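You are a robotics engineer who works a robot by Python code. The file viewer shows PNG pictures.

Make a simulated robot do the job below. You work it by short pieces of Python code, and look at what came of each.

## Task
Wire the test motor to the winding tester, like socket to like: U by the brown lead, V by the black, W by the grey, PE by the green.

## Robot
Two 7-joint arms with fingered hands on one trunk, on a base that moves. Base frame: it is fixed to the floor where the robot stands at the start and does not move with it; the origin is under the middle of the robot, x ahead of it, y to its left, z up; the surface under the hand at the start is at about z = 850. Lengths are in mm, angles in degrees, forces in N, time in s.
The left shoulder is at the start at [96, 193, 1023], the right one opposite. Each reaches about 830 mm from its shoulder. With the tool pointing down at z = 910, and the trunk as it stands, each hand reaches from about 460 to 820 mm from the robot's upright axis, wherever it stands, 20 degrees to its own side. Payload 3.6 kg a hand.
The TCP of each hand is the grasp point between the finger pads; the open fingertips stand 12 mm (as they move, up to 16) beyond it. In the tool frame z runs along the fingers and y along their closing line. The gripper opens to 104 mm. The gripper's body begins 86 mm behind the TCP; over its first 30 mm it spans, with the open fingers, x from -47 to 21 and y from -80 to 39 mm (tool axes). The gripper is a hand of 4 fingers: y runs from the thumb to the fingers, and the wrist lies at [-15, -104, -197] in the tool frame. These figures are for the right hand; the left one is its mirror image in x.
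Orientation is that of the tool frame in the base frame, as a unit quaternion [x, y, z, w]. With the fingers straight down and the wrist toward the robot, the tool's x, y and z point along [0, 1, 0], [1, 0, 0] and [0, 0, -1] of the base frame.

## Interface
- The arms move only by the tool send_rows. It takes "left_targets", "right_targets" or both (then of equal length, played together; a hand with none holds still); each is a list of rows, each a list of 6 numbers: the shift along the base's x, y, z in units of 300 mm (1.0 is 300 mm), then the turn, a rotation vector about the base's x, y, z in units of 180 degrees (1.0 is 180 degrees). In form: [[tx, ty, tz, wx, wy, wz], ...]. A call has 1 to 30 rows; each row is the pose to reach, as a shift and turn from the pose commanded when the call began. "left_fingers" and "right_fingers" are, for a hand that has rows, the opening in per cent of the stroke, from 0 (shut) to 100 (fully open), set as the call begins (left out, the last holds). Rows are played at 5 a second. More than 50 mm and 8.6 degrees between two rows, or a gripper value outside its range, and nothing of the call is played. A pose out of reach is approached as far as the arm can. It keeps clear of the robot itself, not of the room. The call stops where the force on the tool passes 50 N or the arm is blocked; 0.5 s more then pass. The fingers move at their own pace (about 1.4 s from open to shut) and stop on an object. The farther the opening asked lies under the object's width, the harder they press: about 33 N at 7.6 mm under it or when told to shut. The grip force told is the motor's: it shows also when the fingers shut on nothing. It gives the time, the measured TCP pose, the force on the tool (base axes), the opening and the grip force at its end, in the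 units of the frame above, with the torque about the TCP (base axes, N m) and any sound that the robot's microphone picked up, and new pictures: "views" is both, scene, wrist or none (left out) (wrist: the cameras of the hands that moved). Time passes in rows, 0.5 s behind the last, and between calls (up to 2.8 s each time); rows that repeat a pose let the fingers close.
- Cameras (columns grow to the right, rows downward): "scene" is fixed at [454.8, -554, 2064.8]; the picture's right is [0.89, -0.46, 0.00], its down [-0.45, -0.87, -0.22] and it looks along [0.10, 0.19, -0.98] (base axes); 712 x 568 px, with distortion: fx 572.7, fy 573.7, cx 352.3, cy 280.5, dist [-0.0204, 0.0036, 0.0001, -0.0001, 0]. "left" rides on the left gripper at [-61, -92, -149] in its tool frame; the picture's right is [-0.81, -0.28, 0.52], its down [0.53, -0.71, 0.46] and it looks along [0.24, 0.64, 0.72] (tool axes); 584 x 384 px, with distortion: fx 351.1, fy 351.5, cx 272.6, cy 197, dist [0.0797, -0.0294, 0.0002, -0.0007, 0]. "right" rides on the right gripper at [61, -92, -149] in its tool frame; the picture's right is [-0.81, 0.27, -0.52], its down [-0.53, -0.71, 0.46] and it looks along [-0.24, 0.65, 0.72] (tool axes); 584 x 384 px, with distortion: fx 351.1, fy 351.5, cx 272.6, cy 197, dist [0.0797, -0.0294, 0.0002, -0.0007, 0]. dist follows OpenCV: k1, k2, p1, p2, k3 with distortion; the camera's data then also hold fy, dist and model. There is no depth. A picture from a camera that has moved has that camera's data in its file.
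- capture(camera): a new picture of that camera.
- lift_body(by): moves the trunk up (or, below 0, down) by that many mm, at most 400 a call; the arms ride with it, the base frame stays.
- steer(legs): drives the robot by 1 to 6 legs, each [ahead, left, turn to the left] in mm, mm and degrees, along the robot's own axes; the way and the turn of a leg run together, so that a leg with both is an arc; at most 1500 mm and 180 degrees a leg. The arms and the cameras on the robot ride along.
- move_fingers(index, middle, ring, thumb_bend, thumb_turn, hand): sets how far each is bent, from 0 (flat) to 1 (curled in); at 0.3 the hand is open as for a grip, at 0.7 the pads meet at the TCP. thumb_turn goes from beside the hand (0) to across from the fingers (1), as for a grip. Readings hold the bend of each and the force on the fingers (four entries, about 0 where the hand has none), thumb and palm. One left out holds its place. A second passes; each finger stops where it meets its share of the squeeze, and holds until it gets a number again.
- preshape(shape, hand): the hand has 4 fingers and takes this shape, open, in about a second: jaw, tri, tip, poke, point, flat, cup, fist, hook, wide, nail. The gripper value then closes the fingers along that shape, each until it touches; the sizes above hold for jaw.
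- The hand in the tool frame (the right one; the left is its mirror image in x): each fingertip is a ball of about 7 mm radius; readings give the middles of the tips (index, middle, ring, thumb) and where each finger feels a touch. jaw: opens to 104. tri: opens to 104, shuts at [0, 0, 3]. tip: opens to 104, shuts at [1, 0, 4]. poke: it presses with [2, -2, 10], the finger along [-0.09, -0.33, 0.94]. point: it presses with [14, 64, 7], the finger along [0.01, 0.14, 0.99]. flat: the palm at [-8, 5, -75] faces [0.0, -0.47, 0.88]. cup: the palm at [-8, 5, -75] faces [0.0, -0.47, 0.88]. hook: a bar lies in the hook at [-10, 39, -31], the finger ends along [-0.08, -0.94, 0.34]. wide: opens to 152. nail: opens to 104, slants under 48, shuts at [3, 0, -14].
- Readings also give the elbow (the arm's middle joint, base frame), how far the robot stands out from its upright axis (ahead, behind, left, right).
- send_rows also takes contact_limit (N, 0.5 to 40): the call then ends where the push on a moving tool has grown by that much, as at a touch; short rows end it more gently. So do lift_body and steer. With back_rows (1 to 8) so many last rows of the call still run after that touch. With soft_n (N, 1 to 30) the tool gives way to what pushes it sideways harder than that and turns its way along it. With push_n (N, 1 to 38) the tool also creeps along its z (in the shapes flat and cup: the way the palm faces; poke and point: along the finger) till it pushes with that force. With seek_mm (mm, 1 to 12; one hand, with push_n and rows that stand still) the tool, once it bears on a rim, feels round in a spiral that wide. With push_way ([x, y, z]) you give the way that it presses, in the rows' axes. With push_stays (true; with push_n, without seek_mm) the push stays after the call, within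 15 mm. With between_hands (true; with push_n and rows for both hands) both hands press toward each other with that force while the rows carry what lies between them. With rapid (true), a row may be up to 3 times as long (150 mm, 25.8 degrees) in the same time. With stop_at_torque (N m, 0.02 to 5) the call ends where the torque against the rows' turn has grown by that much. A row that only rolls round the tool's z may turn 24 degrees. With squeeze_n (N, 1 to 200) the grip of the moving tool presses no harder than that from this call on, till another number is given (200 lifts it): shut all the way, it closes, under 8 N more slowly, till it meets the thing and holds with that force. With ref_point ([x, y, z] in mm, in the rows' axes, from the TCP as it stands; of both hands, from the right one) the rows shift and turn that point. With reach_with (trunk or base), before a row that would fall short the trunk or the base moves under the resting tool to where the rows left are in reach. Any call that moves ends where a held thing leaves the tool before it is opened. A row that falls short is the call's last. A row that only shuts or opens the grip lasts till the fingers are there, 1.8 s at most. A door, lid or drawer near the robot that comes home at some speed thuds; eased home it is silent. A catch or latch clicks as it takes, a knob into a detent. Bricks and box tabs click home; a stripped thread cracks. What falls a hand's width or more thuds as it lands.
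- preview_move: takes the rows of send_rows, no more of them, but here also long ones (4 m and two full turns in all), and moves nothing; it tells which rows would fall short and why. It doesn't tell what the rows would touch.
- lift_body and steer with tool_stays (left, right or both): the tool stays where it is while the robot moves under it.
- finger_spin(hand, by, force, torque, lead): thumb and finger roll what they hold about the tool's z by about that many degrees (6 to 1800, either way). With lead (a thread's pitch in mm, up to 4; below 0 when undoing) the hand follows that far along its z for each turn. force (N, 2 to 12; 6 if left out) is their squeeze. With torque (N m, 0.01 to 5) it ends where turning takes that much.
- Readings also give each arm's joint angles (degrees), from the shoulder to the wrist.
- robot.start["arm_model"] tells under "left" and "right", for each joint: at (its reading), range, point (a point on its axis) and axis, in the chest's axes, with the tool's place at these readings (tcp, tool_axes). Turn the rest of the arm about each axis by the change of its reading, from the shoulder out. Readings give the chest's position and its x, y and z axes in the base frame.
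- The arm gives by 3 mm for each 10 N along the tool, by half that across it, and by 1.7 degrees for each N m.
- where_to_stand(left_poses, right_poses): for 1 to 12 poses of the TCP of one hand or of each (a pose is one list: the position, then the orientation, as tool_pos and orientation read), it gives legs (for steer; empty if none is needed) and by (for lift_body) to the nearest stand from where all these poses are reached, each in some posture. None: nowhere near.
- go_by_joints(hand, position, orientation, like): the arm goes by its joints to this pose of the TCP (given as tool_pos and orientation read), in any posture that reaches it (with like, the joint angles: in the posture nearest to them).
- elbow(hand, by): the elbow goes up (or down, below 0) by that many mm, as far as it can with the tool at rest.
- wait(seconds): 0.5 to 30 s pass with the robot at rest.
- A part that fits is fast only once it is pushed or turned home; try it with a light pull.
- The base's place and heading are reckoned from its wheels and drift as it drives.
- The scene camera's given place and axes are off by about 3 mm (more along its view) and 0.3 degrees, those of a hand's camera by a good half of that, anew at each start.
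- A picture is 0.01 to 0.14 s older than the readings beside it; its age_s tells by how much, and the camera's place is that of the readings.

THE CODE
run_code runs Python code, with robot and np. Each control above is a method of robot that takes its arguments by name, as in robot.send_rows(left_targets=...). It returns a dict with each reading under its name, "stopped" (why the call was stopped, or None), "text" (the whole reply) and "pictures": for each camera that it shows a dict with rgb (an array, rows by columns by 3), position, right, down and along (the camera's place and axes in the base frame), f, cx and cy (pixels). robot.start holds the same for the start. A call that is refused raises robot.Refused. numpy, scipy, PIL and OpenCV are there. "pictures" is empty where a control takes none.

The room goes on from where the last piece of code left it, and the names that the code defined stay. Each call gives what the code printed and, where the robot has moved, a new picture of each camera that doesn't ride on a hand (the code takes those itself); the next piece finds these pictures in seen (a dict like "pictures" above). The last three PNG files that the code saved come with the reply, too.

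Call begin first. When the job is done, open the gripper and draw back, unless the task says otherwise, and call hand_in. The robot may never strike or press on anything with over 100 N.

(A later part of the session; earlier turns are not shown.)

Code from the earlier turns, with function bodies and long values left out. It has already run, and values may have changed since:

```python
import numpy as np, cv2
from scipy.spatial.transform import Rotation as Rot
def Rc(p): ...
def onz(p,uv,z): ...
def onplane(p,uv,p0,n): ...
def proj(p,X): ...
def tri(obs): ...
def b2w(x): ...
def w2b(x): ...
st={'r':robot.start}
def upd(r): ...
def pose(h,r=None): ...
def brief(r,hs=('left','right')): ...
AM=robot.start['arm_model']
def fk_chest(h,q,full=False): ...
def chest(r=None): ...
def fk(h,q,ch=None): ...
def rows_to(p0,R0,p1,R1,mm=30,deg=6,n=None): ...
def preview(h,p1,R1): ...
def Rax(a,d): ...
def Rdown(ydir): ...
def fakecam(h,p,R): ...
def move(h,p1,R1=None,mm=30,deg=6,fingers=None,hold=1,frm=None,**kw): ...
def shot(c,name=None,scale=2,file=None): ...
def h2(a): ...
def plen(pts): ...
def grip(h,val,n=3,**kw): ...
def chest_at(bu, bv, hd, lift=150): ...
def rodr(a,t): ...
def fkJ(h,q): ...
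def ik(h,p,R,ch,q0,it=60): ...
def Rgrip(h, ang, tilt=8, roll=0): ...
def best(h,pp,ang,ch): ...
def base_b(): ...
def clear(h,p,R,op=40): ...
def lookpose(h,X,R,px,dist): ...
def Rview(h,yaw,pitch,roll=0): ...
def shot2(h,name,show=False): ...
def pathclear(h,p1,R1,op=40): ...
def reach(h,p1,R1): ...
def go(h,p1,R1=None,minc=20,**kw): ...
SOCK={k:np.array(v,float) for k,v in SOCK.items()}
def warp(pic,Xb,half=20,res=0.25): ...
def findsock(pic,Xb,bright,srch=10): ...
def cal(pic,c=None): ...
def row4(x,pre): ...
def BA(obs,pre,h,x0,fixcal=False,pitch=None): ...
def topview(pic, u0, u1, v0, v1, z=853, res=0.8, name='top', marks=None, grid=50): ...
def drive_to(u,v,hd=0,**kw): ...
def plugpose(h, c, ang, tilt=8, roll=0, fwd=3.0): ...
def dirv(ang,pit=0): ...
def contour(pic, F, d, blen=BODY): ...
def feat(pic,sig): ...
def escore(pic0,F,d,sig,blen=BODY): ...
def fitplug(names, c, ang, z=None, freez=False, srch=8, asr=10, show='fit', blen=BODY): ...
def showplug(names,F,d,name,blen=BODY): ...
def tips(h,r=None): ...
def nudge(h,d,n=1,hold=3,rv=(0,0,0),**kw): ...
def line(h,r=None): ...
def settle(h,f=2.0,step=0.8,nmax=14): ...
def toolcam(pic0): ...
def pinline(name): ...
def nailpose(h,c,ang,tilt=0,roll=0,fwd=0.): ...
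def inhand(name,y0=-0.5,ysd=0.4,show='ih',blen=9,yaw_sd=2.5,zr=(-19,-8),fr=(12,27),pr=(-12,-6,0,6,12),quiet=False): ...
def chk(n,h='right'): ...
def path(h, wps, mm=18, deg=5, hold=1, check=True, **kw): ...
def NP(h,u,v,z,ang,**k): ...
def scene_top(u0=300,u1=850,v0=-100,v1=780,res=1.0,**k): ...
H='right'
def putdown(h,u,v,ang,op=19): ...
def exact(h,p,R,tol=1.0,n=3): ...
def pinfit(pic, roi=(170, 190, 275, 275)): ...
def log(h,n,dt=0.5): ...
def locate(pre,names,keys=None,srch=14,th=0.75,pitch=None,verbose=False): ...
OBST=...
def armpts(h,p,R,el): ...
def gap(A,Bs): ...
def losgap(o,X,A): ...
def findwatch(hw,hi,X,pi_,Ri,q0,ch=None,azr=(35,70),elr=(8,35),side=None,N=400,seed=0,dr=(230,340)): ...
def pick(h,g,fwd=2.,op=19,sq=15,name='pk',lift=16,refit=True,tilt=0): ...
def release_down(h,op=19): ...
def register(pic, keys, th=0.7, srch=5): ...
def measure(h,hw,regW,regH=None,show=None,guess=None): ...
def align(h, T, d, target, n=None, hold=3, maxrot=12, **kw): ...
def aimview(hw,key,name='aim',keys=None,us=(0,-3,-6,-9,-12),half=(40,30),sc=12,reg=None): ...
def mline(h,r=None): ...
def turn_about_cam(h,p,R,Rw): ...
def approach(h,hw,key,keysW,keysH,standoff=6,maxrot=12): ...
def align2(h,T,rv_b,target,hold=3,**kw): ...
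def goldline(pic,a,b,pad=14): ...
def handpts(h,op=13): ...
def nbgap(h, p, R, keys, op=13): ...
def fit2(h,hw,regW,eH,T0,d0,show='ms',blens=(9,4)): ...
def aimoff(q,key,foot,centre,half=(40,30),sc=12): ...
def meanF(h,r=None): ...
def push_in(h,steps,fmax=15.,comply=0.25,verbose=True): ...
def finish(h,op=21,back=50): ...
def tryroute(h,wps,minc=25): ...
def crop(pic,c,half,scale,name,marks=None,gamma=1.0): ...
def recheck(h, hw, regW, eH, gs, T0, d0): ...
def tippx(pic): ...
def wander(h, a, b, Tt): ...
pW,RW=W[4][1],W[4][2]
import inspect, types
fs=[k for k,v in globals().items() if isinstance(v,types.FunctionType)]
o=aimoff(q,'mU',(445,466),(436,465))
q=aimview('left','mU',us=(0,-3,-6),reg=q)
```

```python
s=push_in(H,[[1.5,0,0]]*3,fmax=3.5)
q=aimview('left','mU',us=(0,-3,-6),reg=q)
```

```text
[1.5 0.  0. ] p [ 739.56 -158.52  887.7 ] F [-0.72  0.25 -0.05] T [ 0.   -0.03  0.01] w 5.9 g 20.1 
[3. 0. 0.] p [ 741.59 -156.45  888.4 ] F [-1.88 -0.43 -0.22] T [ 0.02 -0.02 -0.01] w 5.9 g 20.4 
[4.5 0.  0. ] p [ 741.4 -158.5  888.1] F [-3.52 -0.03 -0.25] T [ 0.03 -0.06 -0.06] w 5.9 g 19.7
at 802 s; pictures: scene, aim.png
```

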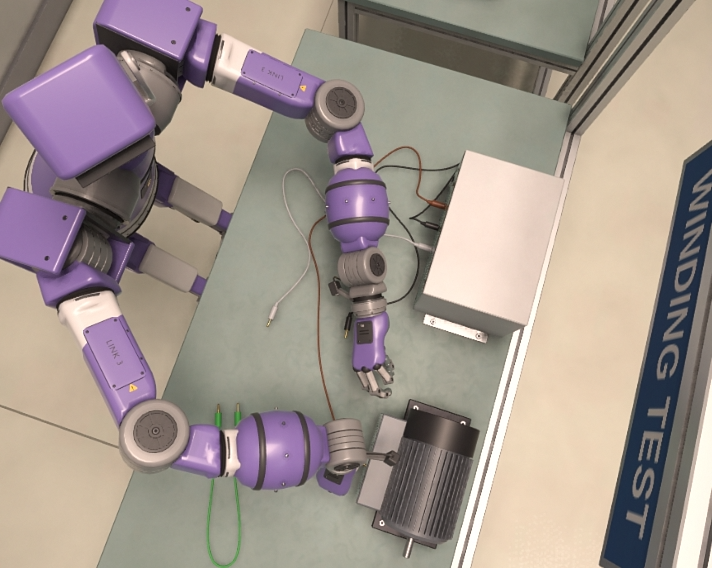

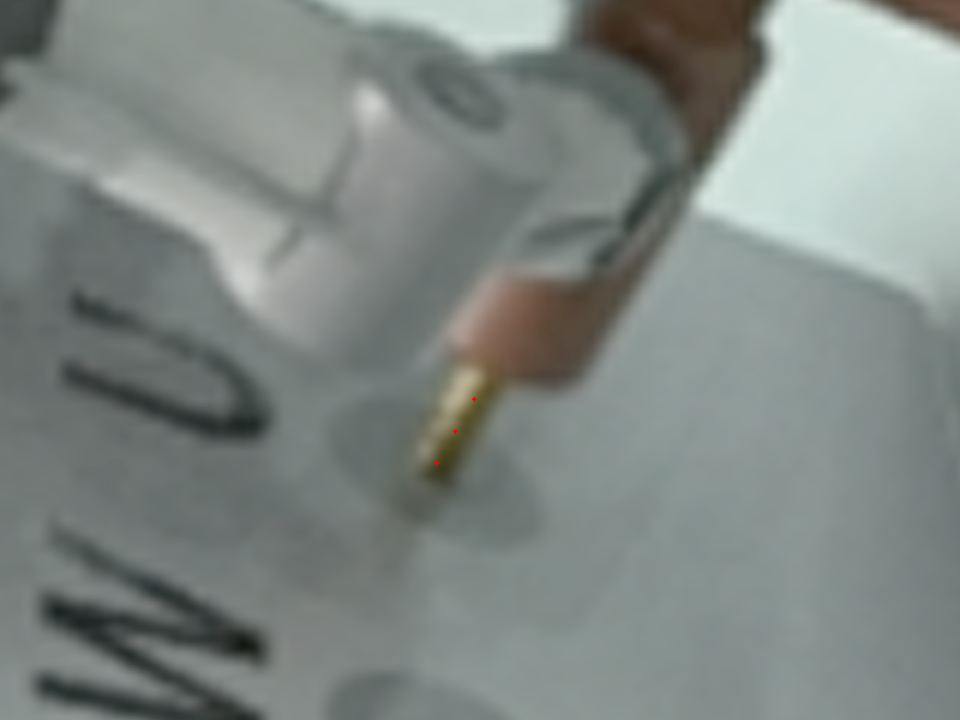

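```python
s=push_in(H,[[2,0,0]]*4+[[1.3,0,0]]*9,fmax=16); print(s)
q=aimview('left','mU',us=(0,-3,-6),reg=q)
```

```text
[2. 0. 0.] p [ 745.21 -157.48  888.5 ] F [-2.57  0.18  0.09] T [ 0.01 -0.04  0.02] w 6.0 g 20.6 
[4. 0. 0.] p [ 746.71 -158.95  888.8 ] F [-3.2  -0.19 -0.92] T [ 0.01 -0.02 -0.02] w 6.0 g 19.6 
[6. 0. 0.] p [ 747.12 -157.68  888.4 ] F [-5.03  0.37  0.19] T [-0.03 -0.09 -0.01] w 6.1 g 20.0 
[8. 0. 0.] p [ 749.31 -157.3   887.8 ] F [-7.25  0.17 -0.06] T [ 0.   -0.1  -0.01] w 6.1 g 19.9 
[9.3 0.  0. ] p [ 749.8  -157.51  887.9 ] F [-8.35  0.32 -0.27] T [ 0.02 -0.12 -0.03] w 6.1 g 20.2 
[10.6  0.   0. ] p [ 749.4  -159.21  888.5 ] F [-10.27  -0.1   -0.35] T [ 0.   -0.13 -0.03] w 6.1 g 20.1 
[11.9  0.   0. ] p [ 751.29 -157.99  888.5 ] F [-11.66   0.12   0.25] T [-0.01 -0.18 -0.05] w 6.1 g 20.2 
[13.2  0.   0. ] p [ 752.64 -158.05  888.4 ] F [-9.51  0.21  0.21] T [-0.03 -0.16 -0.07] w 6.1 g 20.3 snap
True
at 807 s; pictures: scene, aim.png
```

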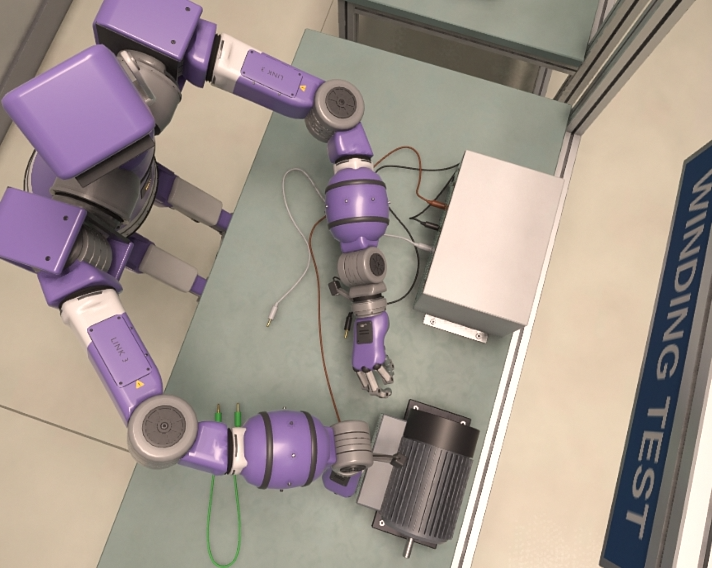

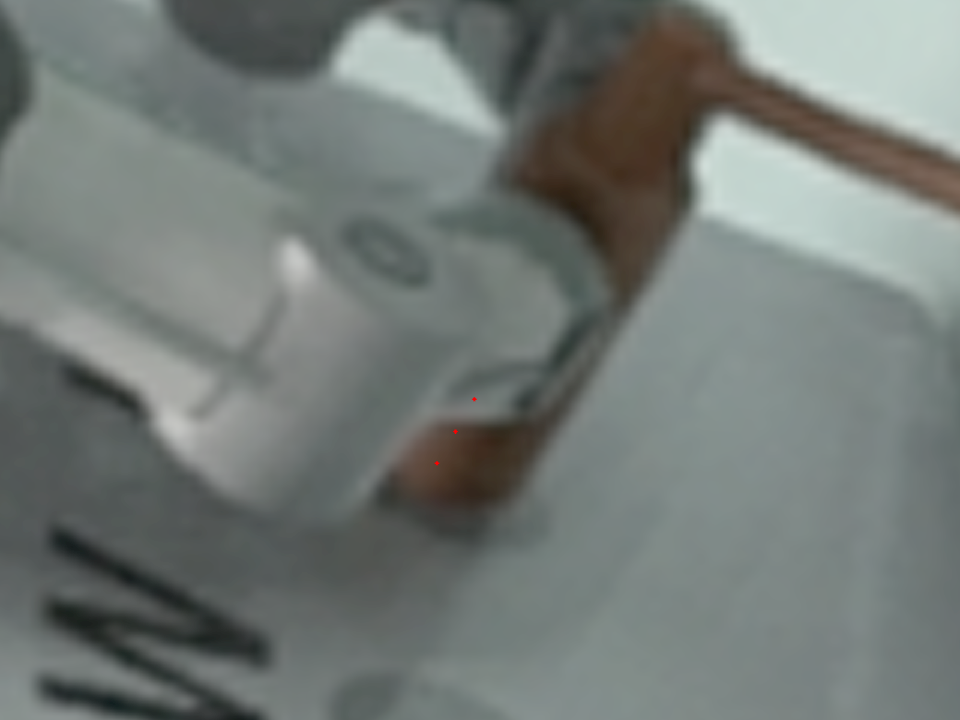

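```python
finish(H)
pw=shot2('left','w1',True); ph=shot2(H,'h1',True)
print(w2b(pose(H)[0]), st['r']['right_joints'] if 'right_joints' in st['r'] else list(st['r'].keys()))
```

```text
seated 754.1 [-12.73  -0.13   1.15]
pull 751.6 [ 4.01  0.33 -0.19] None
again 753.6 [-6.05  0.08  0.64]
p [ 755.67 -156.68  887.5 ] F [-0.49 -0.36  0.2 ] w 22.6 g 0.0 ff [0.1, 0.0, 0.0, 0.0, 0.1, 0.1] 
p [ 743.38 -166.9   910.8 ] F [-0.71  0.28 -0.4 ] w 22.6 g 0.1 ff [0.0, 0.0, 0.1, 0.1, 0.0, 0.0] 
[ 693.38 -165.71  934.4 ] ['stopped', 'text', 'clock', 'left_tool_pos', 'left_orientation', 'left_ft_force', 'left_mean force', 'left_ft_torque', 'left_width', 'left_gripper_force', 'left_shape', 'left_bend', 'left_finger forces', 'left_fingertips', 'left_joint angles', 'left_elbow', 'right_tool_pos', 'right_orientation', 'right_ft_force', 'right_mean force', 'right_ft_torque', 'right_width', 'right_gripper_force', 'right_shape', 'right_bend', 'right_finger forces', 'right_fingertips', 'right_joint angles', 'right_elbow', 'trunk travel left (down, up)', 'robot x, y, heading', 'stands out', 'chest position', 'chest axes', 'pictures']
at 820 s; pictures: scene, w1.png, h1.png
```

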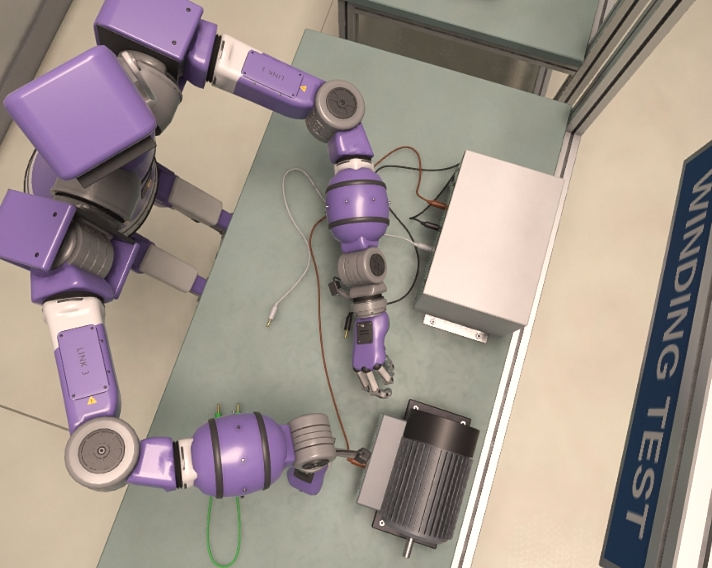

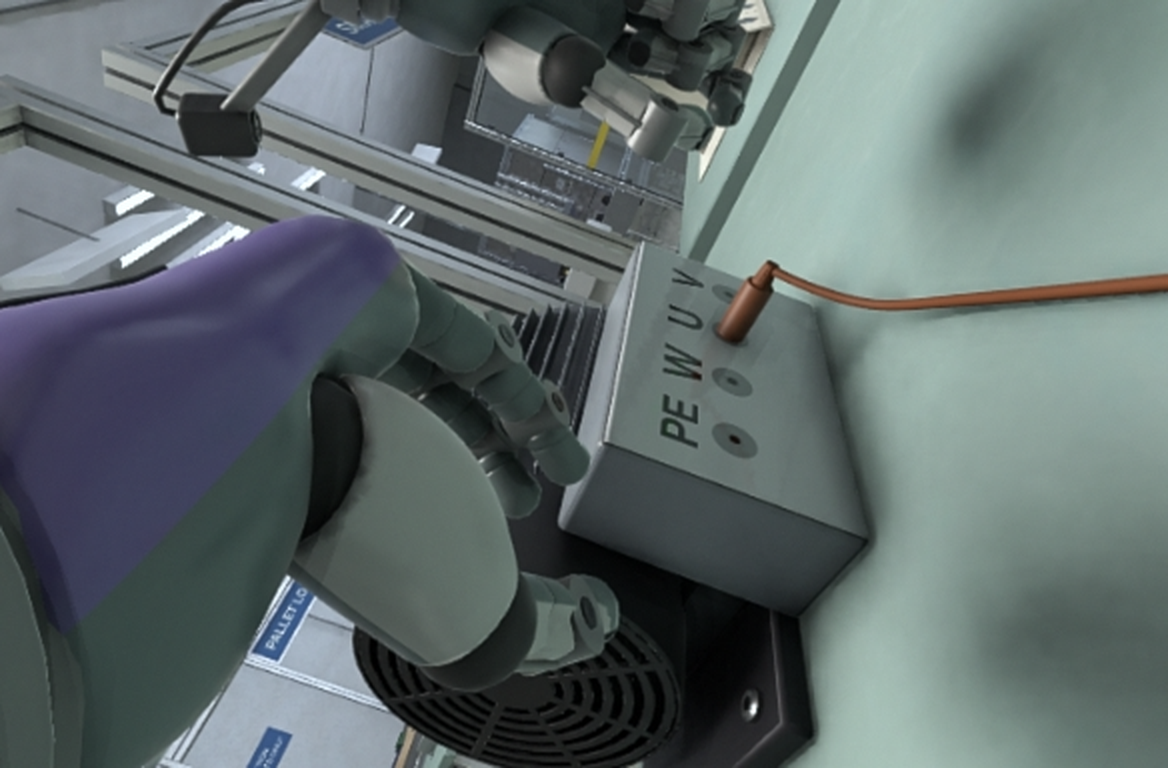

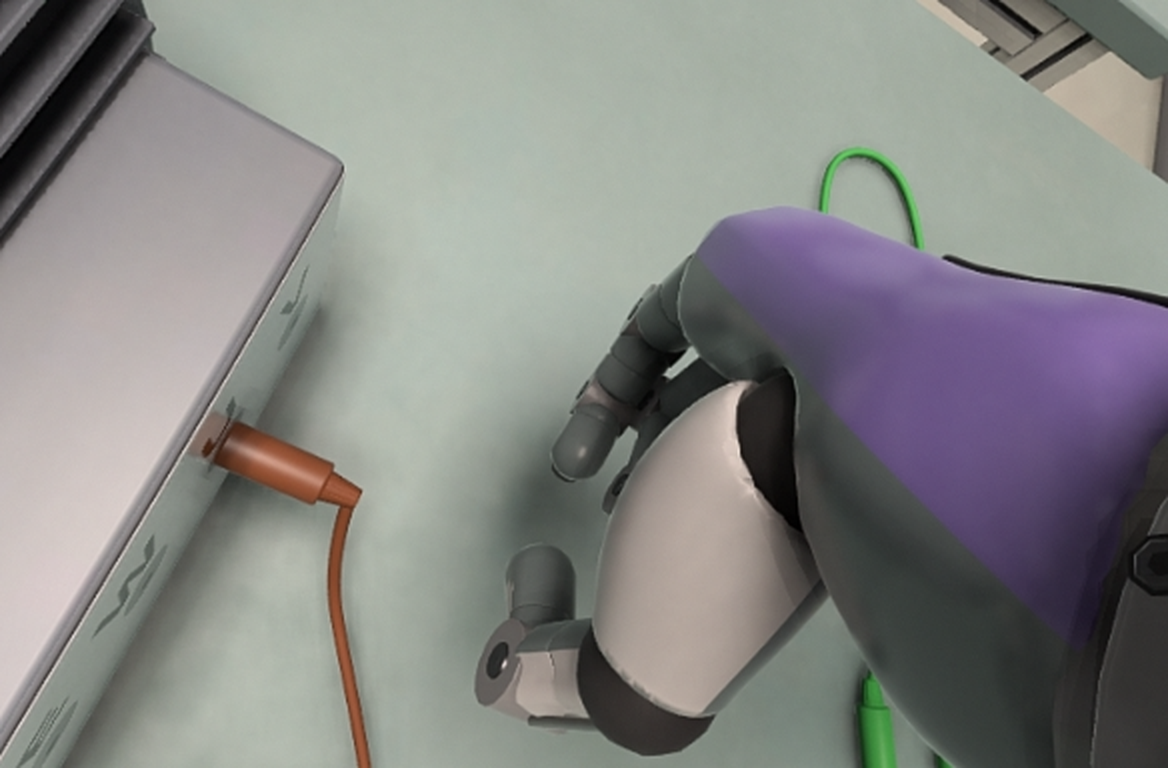

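```python
print(w2b(pW), pose('left')[0]-pW, st['r']['left_joint angles'], st['r']['right_joint angles'], base_b(), st['r']['chest position'])
RP=Rview('left',10,0); pP=b2w([171+450,216+300,1150])
from scipy.spatial.transform import Slerp
def Rmix(Ra,Rb,t): return Rot.from_rotvec(Rot.from_matrix(Rb@Ra.T).as_rotvec()*t).as_matrix()@Ra
print(np.degrees(np.linalg.norm(Rot.from_matrix(RP@RW.T).as_rotvec())))
ok=tryroute('left',[(b2w([725,80,1050]),RW),(b2w([735,300,1140]),Rmix(RW,RP,0.4))]); print(ok)
print(st['r']['left_joint angles'])
```

```text
[763.72  -1.43 960.44] [-0.88  1.12 -0.84] [95.4, 8.6, -90.1, 75.1, 30.4, -8.7, 7.2] [129.6, 59.1, -119.7, 88.7, -97.7, 80.7, -53.1] [171.37 215.62   0.2 ] [301.6, 0.1, 1210.6]
102.13440406481212
True
[114.5, 54.7, -78.4, 118.5, 54.8, -46.0, 28.7]
at 824 s; pictures: scene
```

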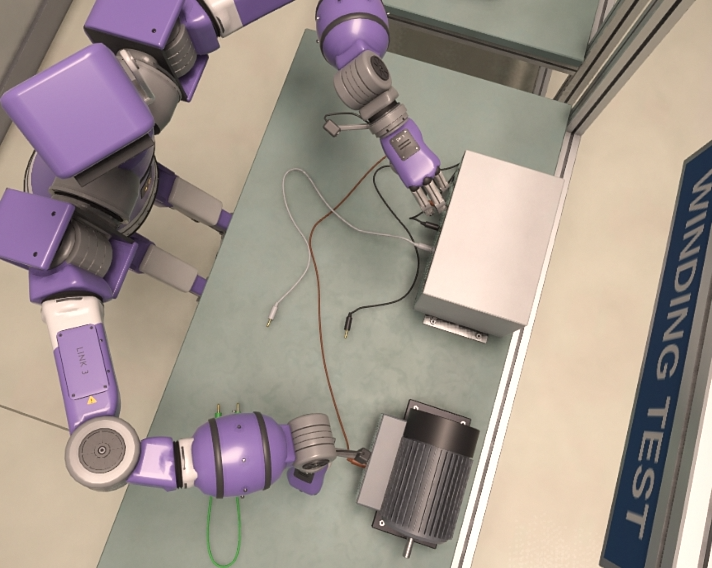

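```python
ok=tryroute('left',[(b2w([680,450,1160]),Rmix(RW,RP,0.7))]); print(ok)
scene_top(300,850,-300,560)
```

```text
True
at 826 s; pictures: scene, top.png
```

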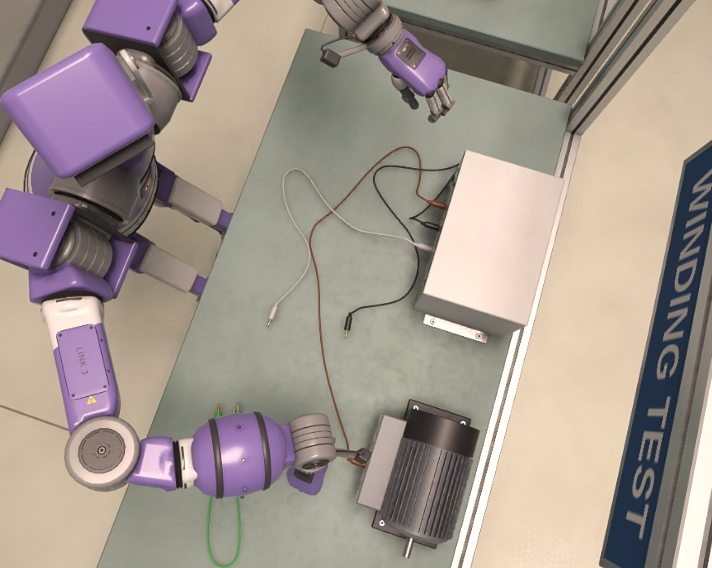

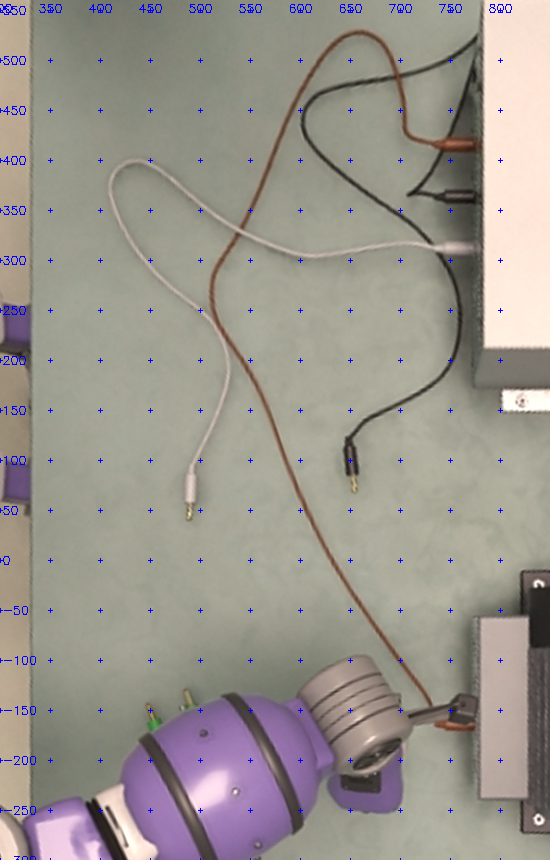

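```python
print(AM['right']['range'])
ch=chest(st['r']) if len(inspect.signature(chest).parameters) else chest()
q0=st['r']['right_joint angles']
for (u,v,z,a) in [(660,-100,960,0),(650,0,960,-30),(650,60,940,-60),(649,130,900,-85),(651,101,857,-85),(491,72,857,-92)]:
    p,R=NP(H,u,v,z,a); qq,e,mg,el=ik(H,p,R,ch,q0); q0=qq
    print((u,v,z,a),qq.round(),round(e,1),round(mg),w2b(el).round(),clear(H,p,R))
print(robot.preview_move(right_targets=[[float(x) for x in np.r_[(NP(H,649,130,900,-85)[0]-pose(H)[0])/300,Rot.from_matrix(NP(H,649,130,900,-85)[1]@pose(H)[1].T).as_rotvec()/np.pi]]])['text'])
```

```text
[[-66.0, 170.0], [-23.0, 147.0], [-147.0, 147.0], [2.0, 144.0], [-164.0, 164.0], [-115.0, 115.0], [-172.0, 172.0]]
(660, -100, 960, 0) [ 128.   48. -120.  103. -107.   99.  -35.] 0.0 16 [ 455. -191. 1245.] (np.float64(101.1), (4, 2))
(650, 0, 960, -30) [ 129.   27. -124.   89.  -78.  101.   -5.] 0.0 14 [ 512.  -98. 1264.] (np.float64(102.0), (6, 0))
(650, 60, 940, -60) [ 123.   18. -121.   72.  -62.  101.   17.] 0.0 14 [ 532.  -51. 1234.] (np.float64(59.8), (18, 1))
(649, 130, 900, -85) [ 113.   12. -114.   58.  -56.   98.   37.] 0.0 17 [ 540.  -14. 1184.] (np.float64(8.0), (18, 1))
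(651, 101, 857, -85) [ 107.   14. -113.   55.  -61.   97.   33.] 0.0 18 [ 535.  -24. 1155.] (np.float64(-2.3), (18, 1))
(491, 72, 857, -92) [ 104.   40. -107.  106.  -70.   84.   64.] 0.0 31 [ 480. -156. 1150.] (np.float64(-1.0), (6, 0))
every row is in reach
right fingertips at the last pose, as now bent (base frame): [[535.0, -360.0, 901.0], [558.0, -366.0, 934.0], [571.0, -355.0, 943.0], [563.0, -384.0, 902.0]]
at 826 s; pictures: scene
```

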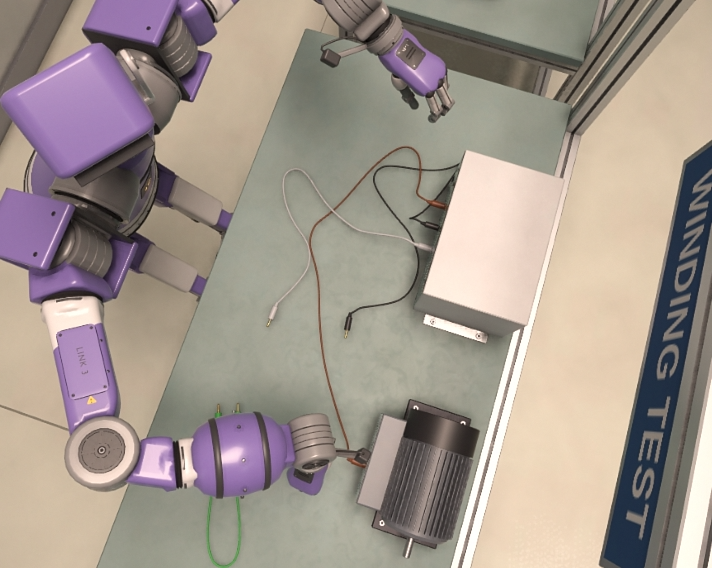

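```python
print(OBST)
def clr(h,p,R,skip=(0,),op=20):
    m=1e9;w=None
    for i,(a,rad) in enumerate(handpts(h,op)):
        x=w2b(p+R@a)
        for j,ob in enumerate(OBST):
            if j in skip: continue
            d=np.linalg.norm([max(ob[k][0]-x[k],0,x[k]-ob[k][1]) for k in range(3)])-rad
            if d<m: m=d;w=(i,j)
    return round(float(m),1),w
for a in (-85,-90,-95):
    for t in (0,-3,-6):
        p,R=NP(H,651,101,857,a,tilt=t,fwd=2.5); print(a,t,clr(H,p,R))
for t in (3,0,-3):
    p,R=NP(H,756,-200,900.8,0,tilt=t,roll=22); print(t,clr(H,p,R),nbgap(H,p,R,['mU'],op=6),nbgap(H,p,R,['mU'],op=21))
```

```text
[((332, 1100), (-560, 750), (0, 851)), ((772, 975), (172, 472), (0, 1030)), ((771, 822), (-225, -52), (0, 950)), ((815, 950), (-290, -25), (0, 1020)), ((395, 1000), (845, 2200), (0, 900))]
-85 0 (-4.5, (18, 1))
-85 -3 (4.1, (18, 1))
-85 -6 (12.9, (18, 1))
-90 0 (3.0, (18, 1))
-90 -3 (12.2, (18, 1))
-90 -6 (21.4, (18, 1))
-95 0 (11.2, (18, 1))
-95 -3 (20.7, (18, 1))
-95 -6 (30.2, (18, 1))
3 (5.6, (7, 2)) [np.float64(11.6)] [np.float64(10.0)]
0 (4.4, (7, 2)) [np.float64(11.6)] [np.float64(10.0)]
-3 (3.2, (7, 2)) [np.float64(11.5)] [np.float64(9.9)]
at 826 s; pictures: none, as the robot has not moved
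```

```python
def pick2(h,g,fwd=2.5,op=19,sq=20,name='pk',lift=16,tilt=0,dang=0):
    def NPg(g):
        R=Rgrip(h,g[3]+dang,tilt,0); s=1 if h=='right' else -1
        return b2w(g[:3])-dirv(g[3])*fwd-R@np.array([2.4*s,0,-13.]),R
    p,R=NPg(g)
    r=path(h,[(p+[0,0,13],R)],hold=3,mm=12,contact_limit=6)
    if r is None or r['stopped']: return None
    shot2(h,name+'0'); g=fitplug([name+'0'],g,g[3],srch=2,asr=0,blen=14,show=None); p,R=NPg(g)
    move(h,p+[0,0,12],R,mm=4,hold=2); exact(h,p+[0,0,12],R)
    r=move(h,p+[0,0,3],R,mm=4,hold=2,contact_limit=4)
    r=settle(h,1.5,step=1.0,nmax=8); line(h); print('   tipz',tips(h)[[0,3],2],r.get(h+'_touch'),'off',R.T@(pose(h)[0]-p))
    if tips(h)[[0,3],2].max()>861.5: print('tips too high'); shot2(h,name+'1',True); return None
    shot2(h,name+'1')
    r=grip(h,0,10,squeeze_n=5,push_n=3,push_way=[0,0,-1])
    r=nudge(h,[0,0,lift],n=2,hold=1); line(h)
    if r[h+'_width']<3: print('nothing held'); return None
    r=grip(h,0,6,squeeze_n=sq); line(h); print('   ',r.get(h+'_touch'))
    shot2(h,name+'2',True); return g
r=grip(H,19,2)
r=path(H,[NP(H,660,-100,975,0),NP(H,640,0,960,-40),NP(H,640,80,940,-80),NP(H,649,126,900,-92,tilt=-3)],hold=3)
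line(H); print(st['r']['right_joint angles'], clr(H,*pose(H)))
shot2(H,'k0',True); g=fitplug(['k0'],(651,101),-85,asr=10)
```

```text
p [649.59 128.   887.  ] F [ 0.92 -0.49 -0.2 ] w 20.0 g 0.0 ff [0.0, 0.1, 0.1, 0.1, 0.0, 0.0] 
[112.2, 15.8, -111.5, 60.0, -53.5, 95.4, 40.2] (20.0, (18, 1))
Traceback (most recent call last):
  File "code29", line 41, in sc
    return sum(escore(PICS[n],F,d,sig,blen) for n in names)/len(names)
           ~~~^^^^^^^^^^^^^^^^^^^^^^^^^^^^^^^^^^^^^^^^^^^^^
  File "code29", line 41, in <genexpr>
    return sum(escore(PICS[n],F,d,sig,blen) for n in names)/len(names)
               ~~~~~~^^^^^^^^^^^^^^^^^^^^^^
  File "code29", line 32, in escore
    a,n,W=contour(pic,F,d,blen); s=max(0.7,sig); p1=a+n*s;p2=a-n*s; pp=np.r_[p1,p2]
          ~~~~~~~^^^^^^^^^^^^^^
  File "code29", line 22, in contour
    P=np.array(P);N=np.array(N); a=proj(pic,P); b=proj(pic,P+N*0.3)-a
ValueError: setting an array element with a sequence. The requested array has an inhomogeneous shape after 2 dimensions. The detected shape was (49, 3) + inhomogeneous part.
at 833 s; pictures: scene, k0.png
```

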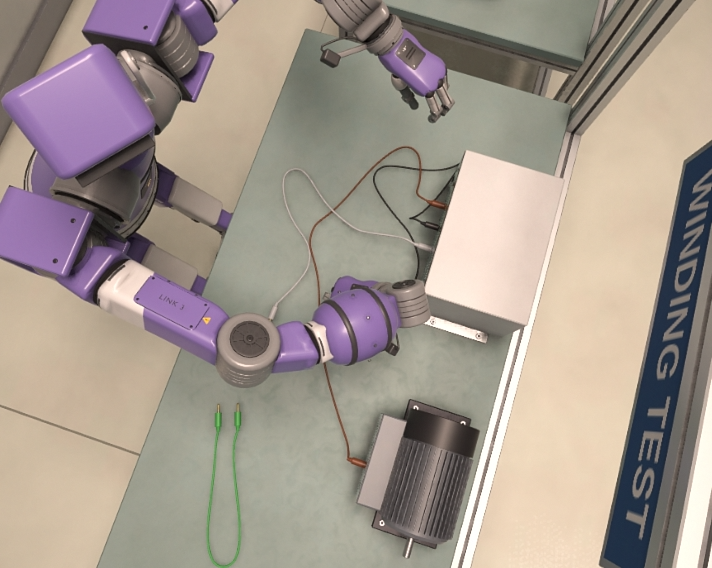

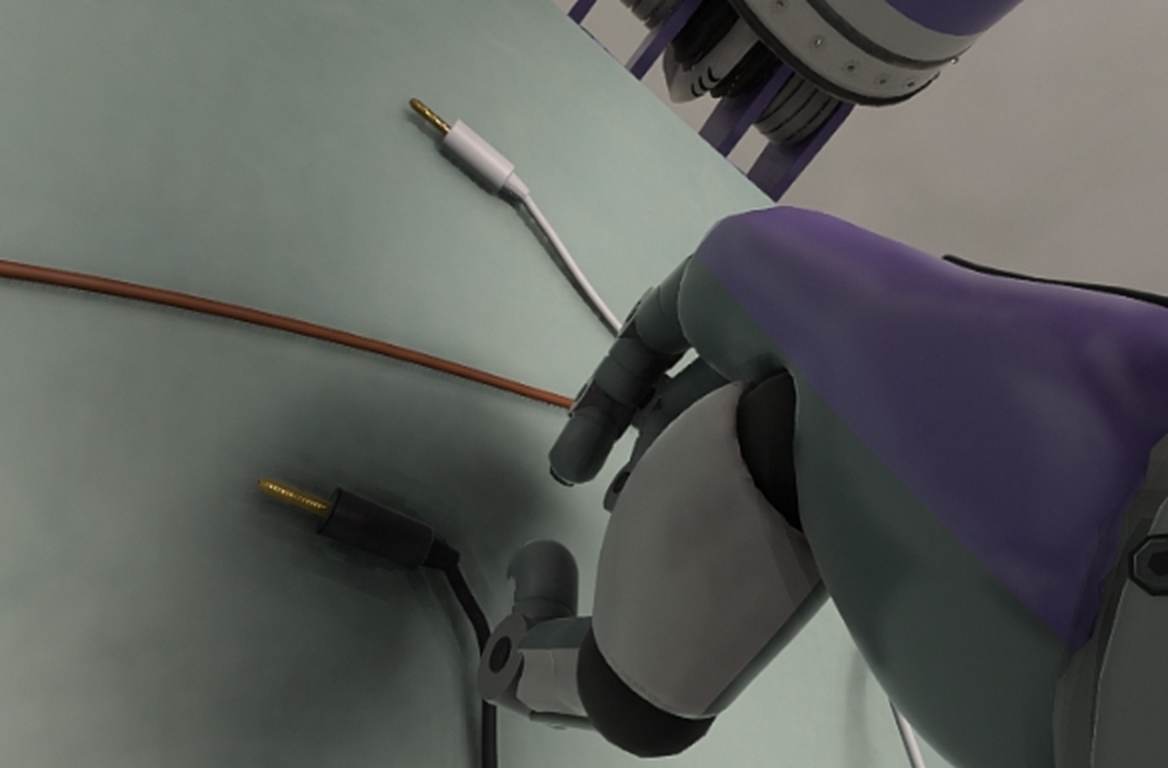

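```python
import linecache
RPARK=RP; RP=2.0
gG=fitplug(['k0'],(491,72),-92,asr=10,show='fitg')
g=fitplug(['k0'],(651,101),-85,asr=10)
p,R=NP(H,g[0],g[1],857,g[3]-7,tilt=-3,fwd=2.5); print(clr(H,p,R))
```

```text
plug [492.99  71.52 857.   -93.12] score 3.0
plug [654.36  98.81 857.   -84.35] score 2.53
(15.8, (18, 1))
at 833 s; pictures: fitg.png, fit.png
```

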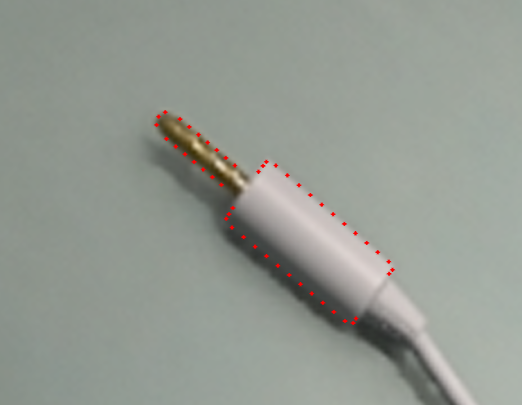

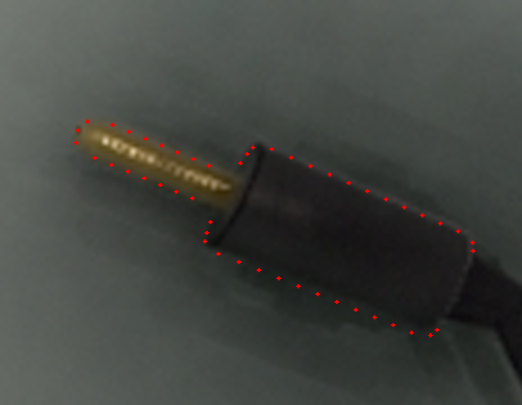

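```python
g=pick2(H,g,tilt=-3,dang=-6.5)
```

```text
plug [654.46  98.32 857.   -84.74] score 2.79
p [655.05 101.18 843.3 ] F [0.57 0.   2.5 ] w 19.6 g 0.0 ff [2.8, 0.1, 0.1, 0.0, 0.0, 0.1] 
   tipz [856.89 858.31] [[6.8, 13.0, -6.7], None, None, None] off [ 2.73 -0.82  0.7 ]
p [652.56 102.93 858.3 ] F [0.21 0.07 0.3 ] w 9.3 g 5.1 ff [3.6, 0.1, 0.1, 0.0, 3.6, 0.0] 
p [652.63 103.14 858.6 ] F [-0.07 -0.21 -0.3 ] w 6.9 g 19.8 ff [16.8, 0.0, 0.0, 0.0, 16.2, 0.1] 
    [[2.8, 5.1, -12.6], None, None, [2.9, -6.1, -13.9]]
at 849 s; pictures: scene, pk2.png
```

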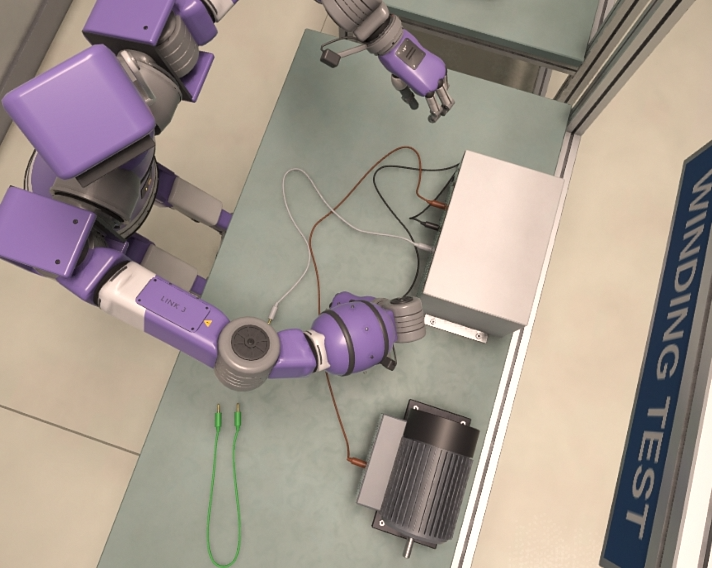

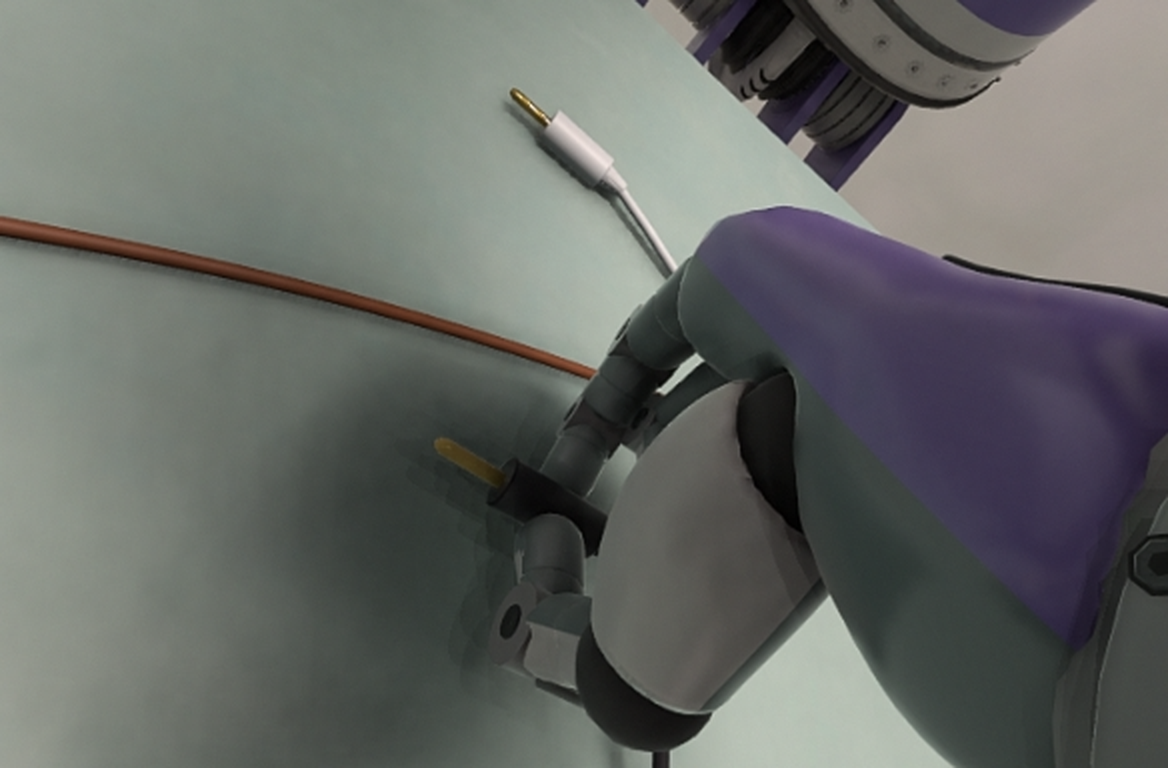

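```python
r=path(H,[NP(H,645,90,900,-91,tilt=-3),NP(H,630,20,915,-75),NP(H,605,-100,915,-50),NP(H,600,-200,905,-30)],hold=2,mm=16); line(H)
print(st['r']['right_joint angles'])
scene_top(300,850,-300,560); shot2(H,'c0',True)
```

```text
p [ 597.71 -198.86  891.6 ] F [-0.72  0.98  0.5 ] w 6.2 g 20.0 ff [18.0, 0.1, 0.1, 0.0, 17.3, 0.0] 
[125.4, 57.6, -127.5, 96.1, -100.7, 95.6, -21.1]
at 855 s; pictures: scene, top.png, c0.png
```

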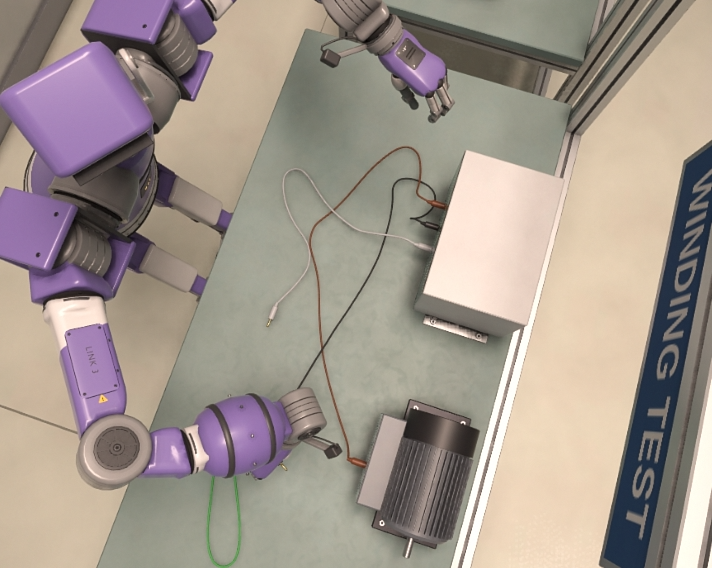

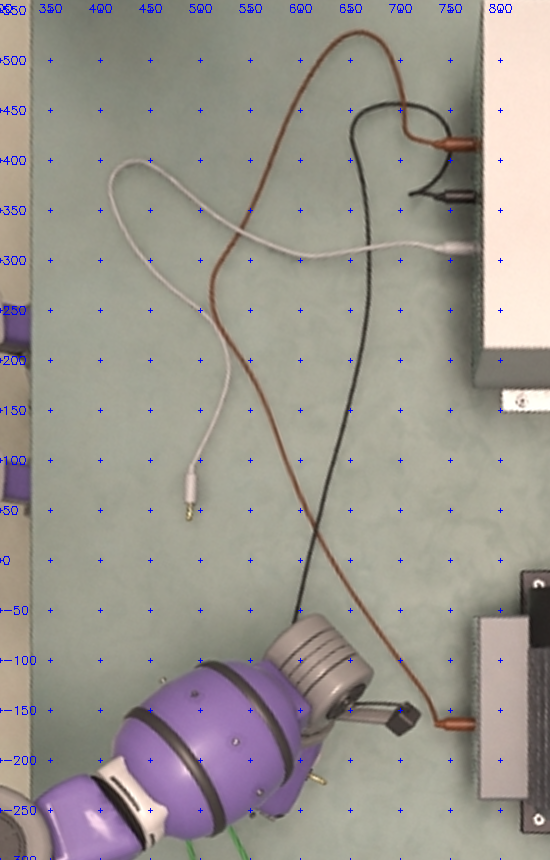

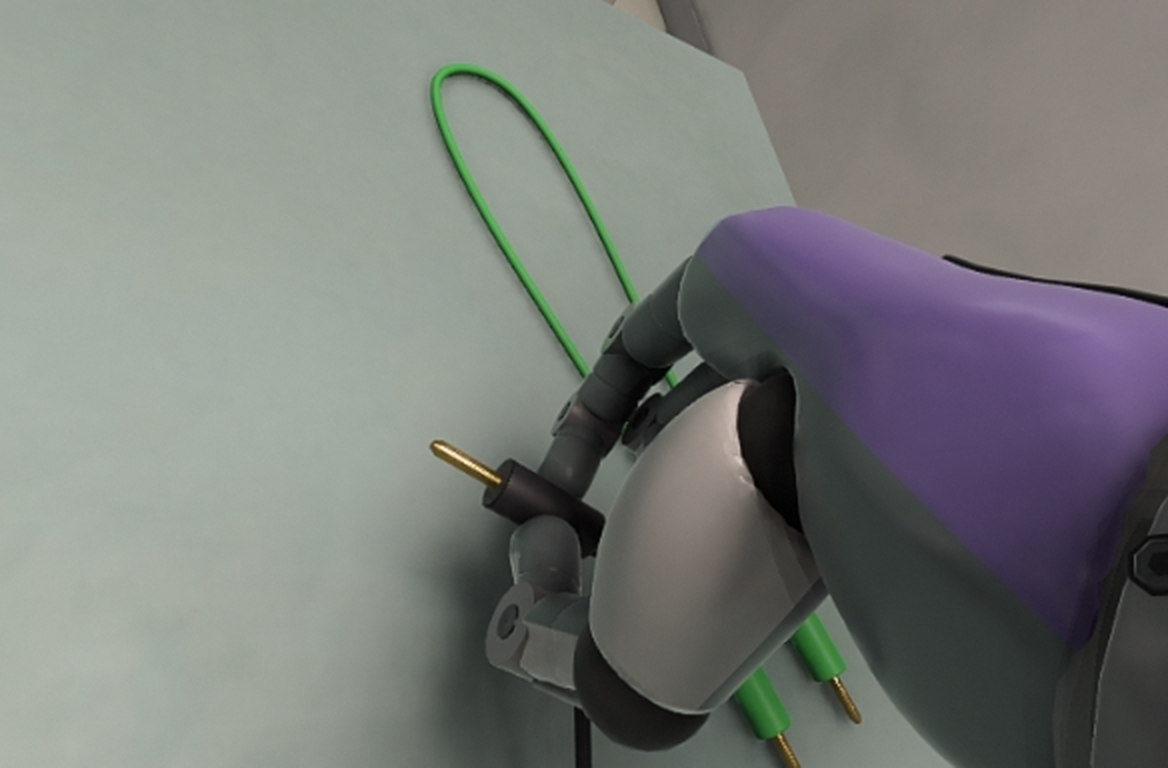

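```python
r=path(H,[NP(H,612,-262,895,-20),NP(H,650,-245,900,-5,tilt=2,roll=12),NP(H,690,-200,900.8,0,tilt=3,roll=22)],hold=2,mm=14); line(H)
print(st['r']['right_joint angles'])
pi_,Ri=NP(H,750,-200,900.8,0,tilt=3,roll=22)
out=findwatch('left','right',b2w(SOCK['mV']),pi_,Ri,[95.4, 8.6, -90.1, 75.1, 30.4, -8.7, 7.2],azr=(58,72),elr=(12,36))
scene_top(300,850,-300,560)
```

```text
p [ 690.17 -195.51  889.6 ] F [ 0.21 -0.21  0.2 ] w 6.3 g 19.9 ff [17.9, 0.0, 0.1, 0.0, 17.2, 0.1] 
[119.5, 62.1, -115.2, 83.8, -101.1, 72.7, -64.1]
worker [ 107.33   52.18  -97.19   64.63 -104.19   77.25  -73.31] 0 38 [ 442.02 -205.33 1176.95] (np.float64(11.8), (7, 2))
[713.85 -71.75 988.12] [ 98.   2. -96.  70.  21.   7.   1.] (63, 12, 332, array([391., 264.]), 68, np.float64(57.4), 25)
[721.2  -57.71 979.56] [ 91.   3. -91.  65.  35.  16.  16.] (61, 12, 340, array([381., 293.]), 75, np.float64(54.3), 26)
[ 766.09  -33.12 1005.05] [ 76.   1. -67.  64.  29.  14.   9.] (62, 13, 327, array([513., 299.]), 91, np.float64(48.7), 24)
[ 749.72  -54.65 1012.4 ] [ 79.   1. -70.  68.  20.   7.   4.] (60, 14, 321, array([489., 276.]), 60, np.float64(51.6), 24)
[763.16 -34.14 981.66] [ 94.   4. -88.  69.  31.  -4.   8.] (64, 16, 339, array([404., 185.]), 81, np.float64(45.5), 27)
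at 858 s; pictures: scene, top.png
```

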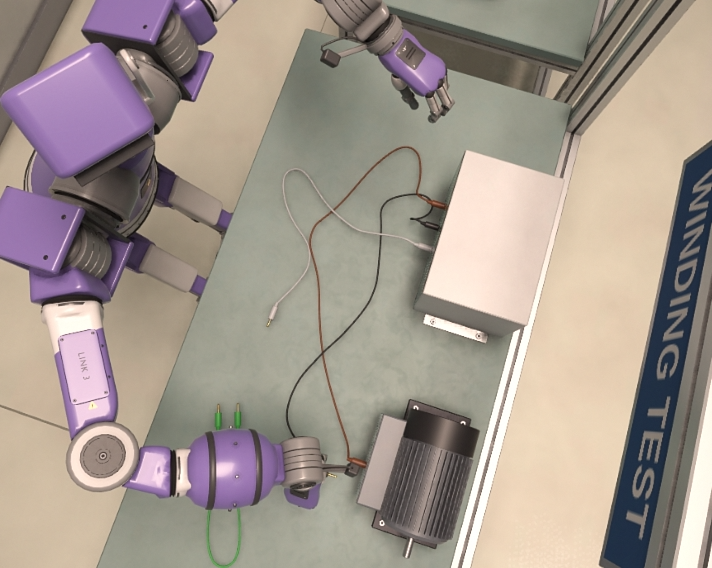

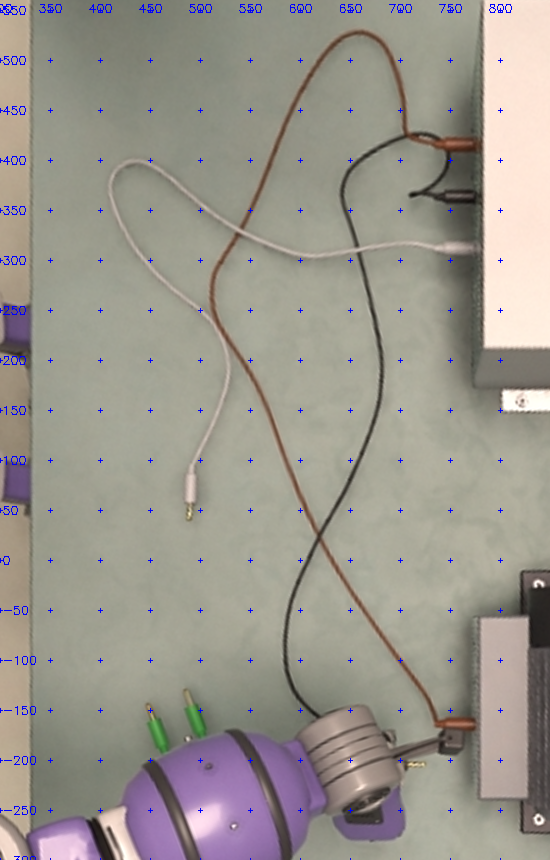

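```python
pW2,RW2=out[4][1],out[4][2]
print(np.degrees(np.linalg.norm(Rot.from_matrix(RW2@RW.T).as_rotvec())))
ok=tryroute('left',[(b2w([735,300,1140]),Rmix(RW,RPARK,0.4)),(b2w([725,80,1060]),RW2),(pW2,RW2)]); print(ok)
r=path(H,[NP(H,722,-200,900.8,0,tilt=3,roll=22)],hold=3,mm=8,contact_limit=3); line(H)
pw=shot2('left','wW',True)
m=approach(H,'left','mV',['mPE','mW','mV'],['mV','mW'])
```

```text
6.334948078990231
True
p [ 719.59 -196.1   886.8 ] F [ 0.07 -0.35  0.7 ] w 6.3 g 20.2 ff [17.9, 0.0, 0.0, 0.0, 17.1, 0.1] 
  reg left [('mPE', 0.95), ('mW', 0.95), ('mV', 0.75)] [ 0.06 -0.25 -1.46  0.15  0.2   0.02] 6.3
  no socket found in right
  tip [ 754.87 -197.95  903.8 ] yaw 1.3 pitch 5.6 in tool [ 36.11  -3.99 -14.62] [ 1.   -0.04 -0.03] sin 0.86 w tip res [ 0.28 -0.33]
  off [-17.69   2.02   3.01]
at 867 s; pictures: scene, wW.png, ms.png
```

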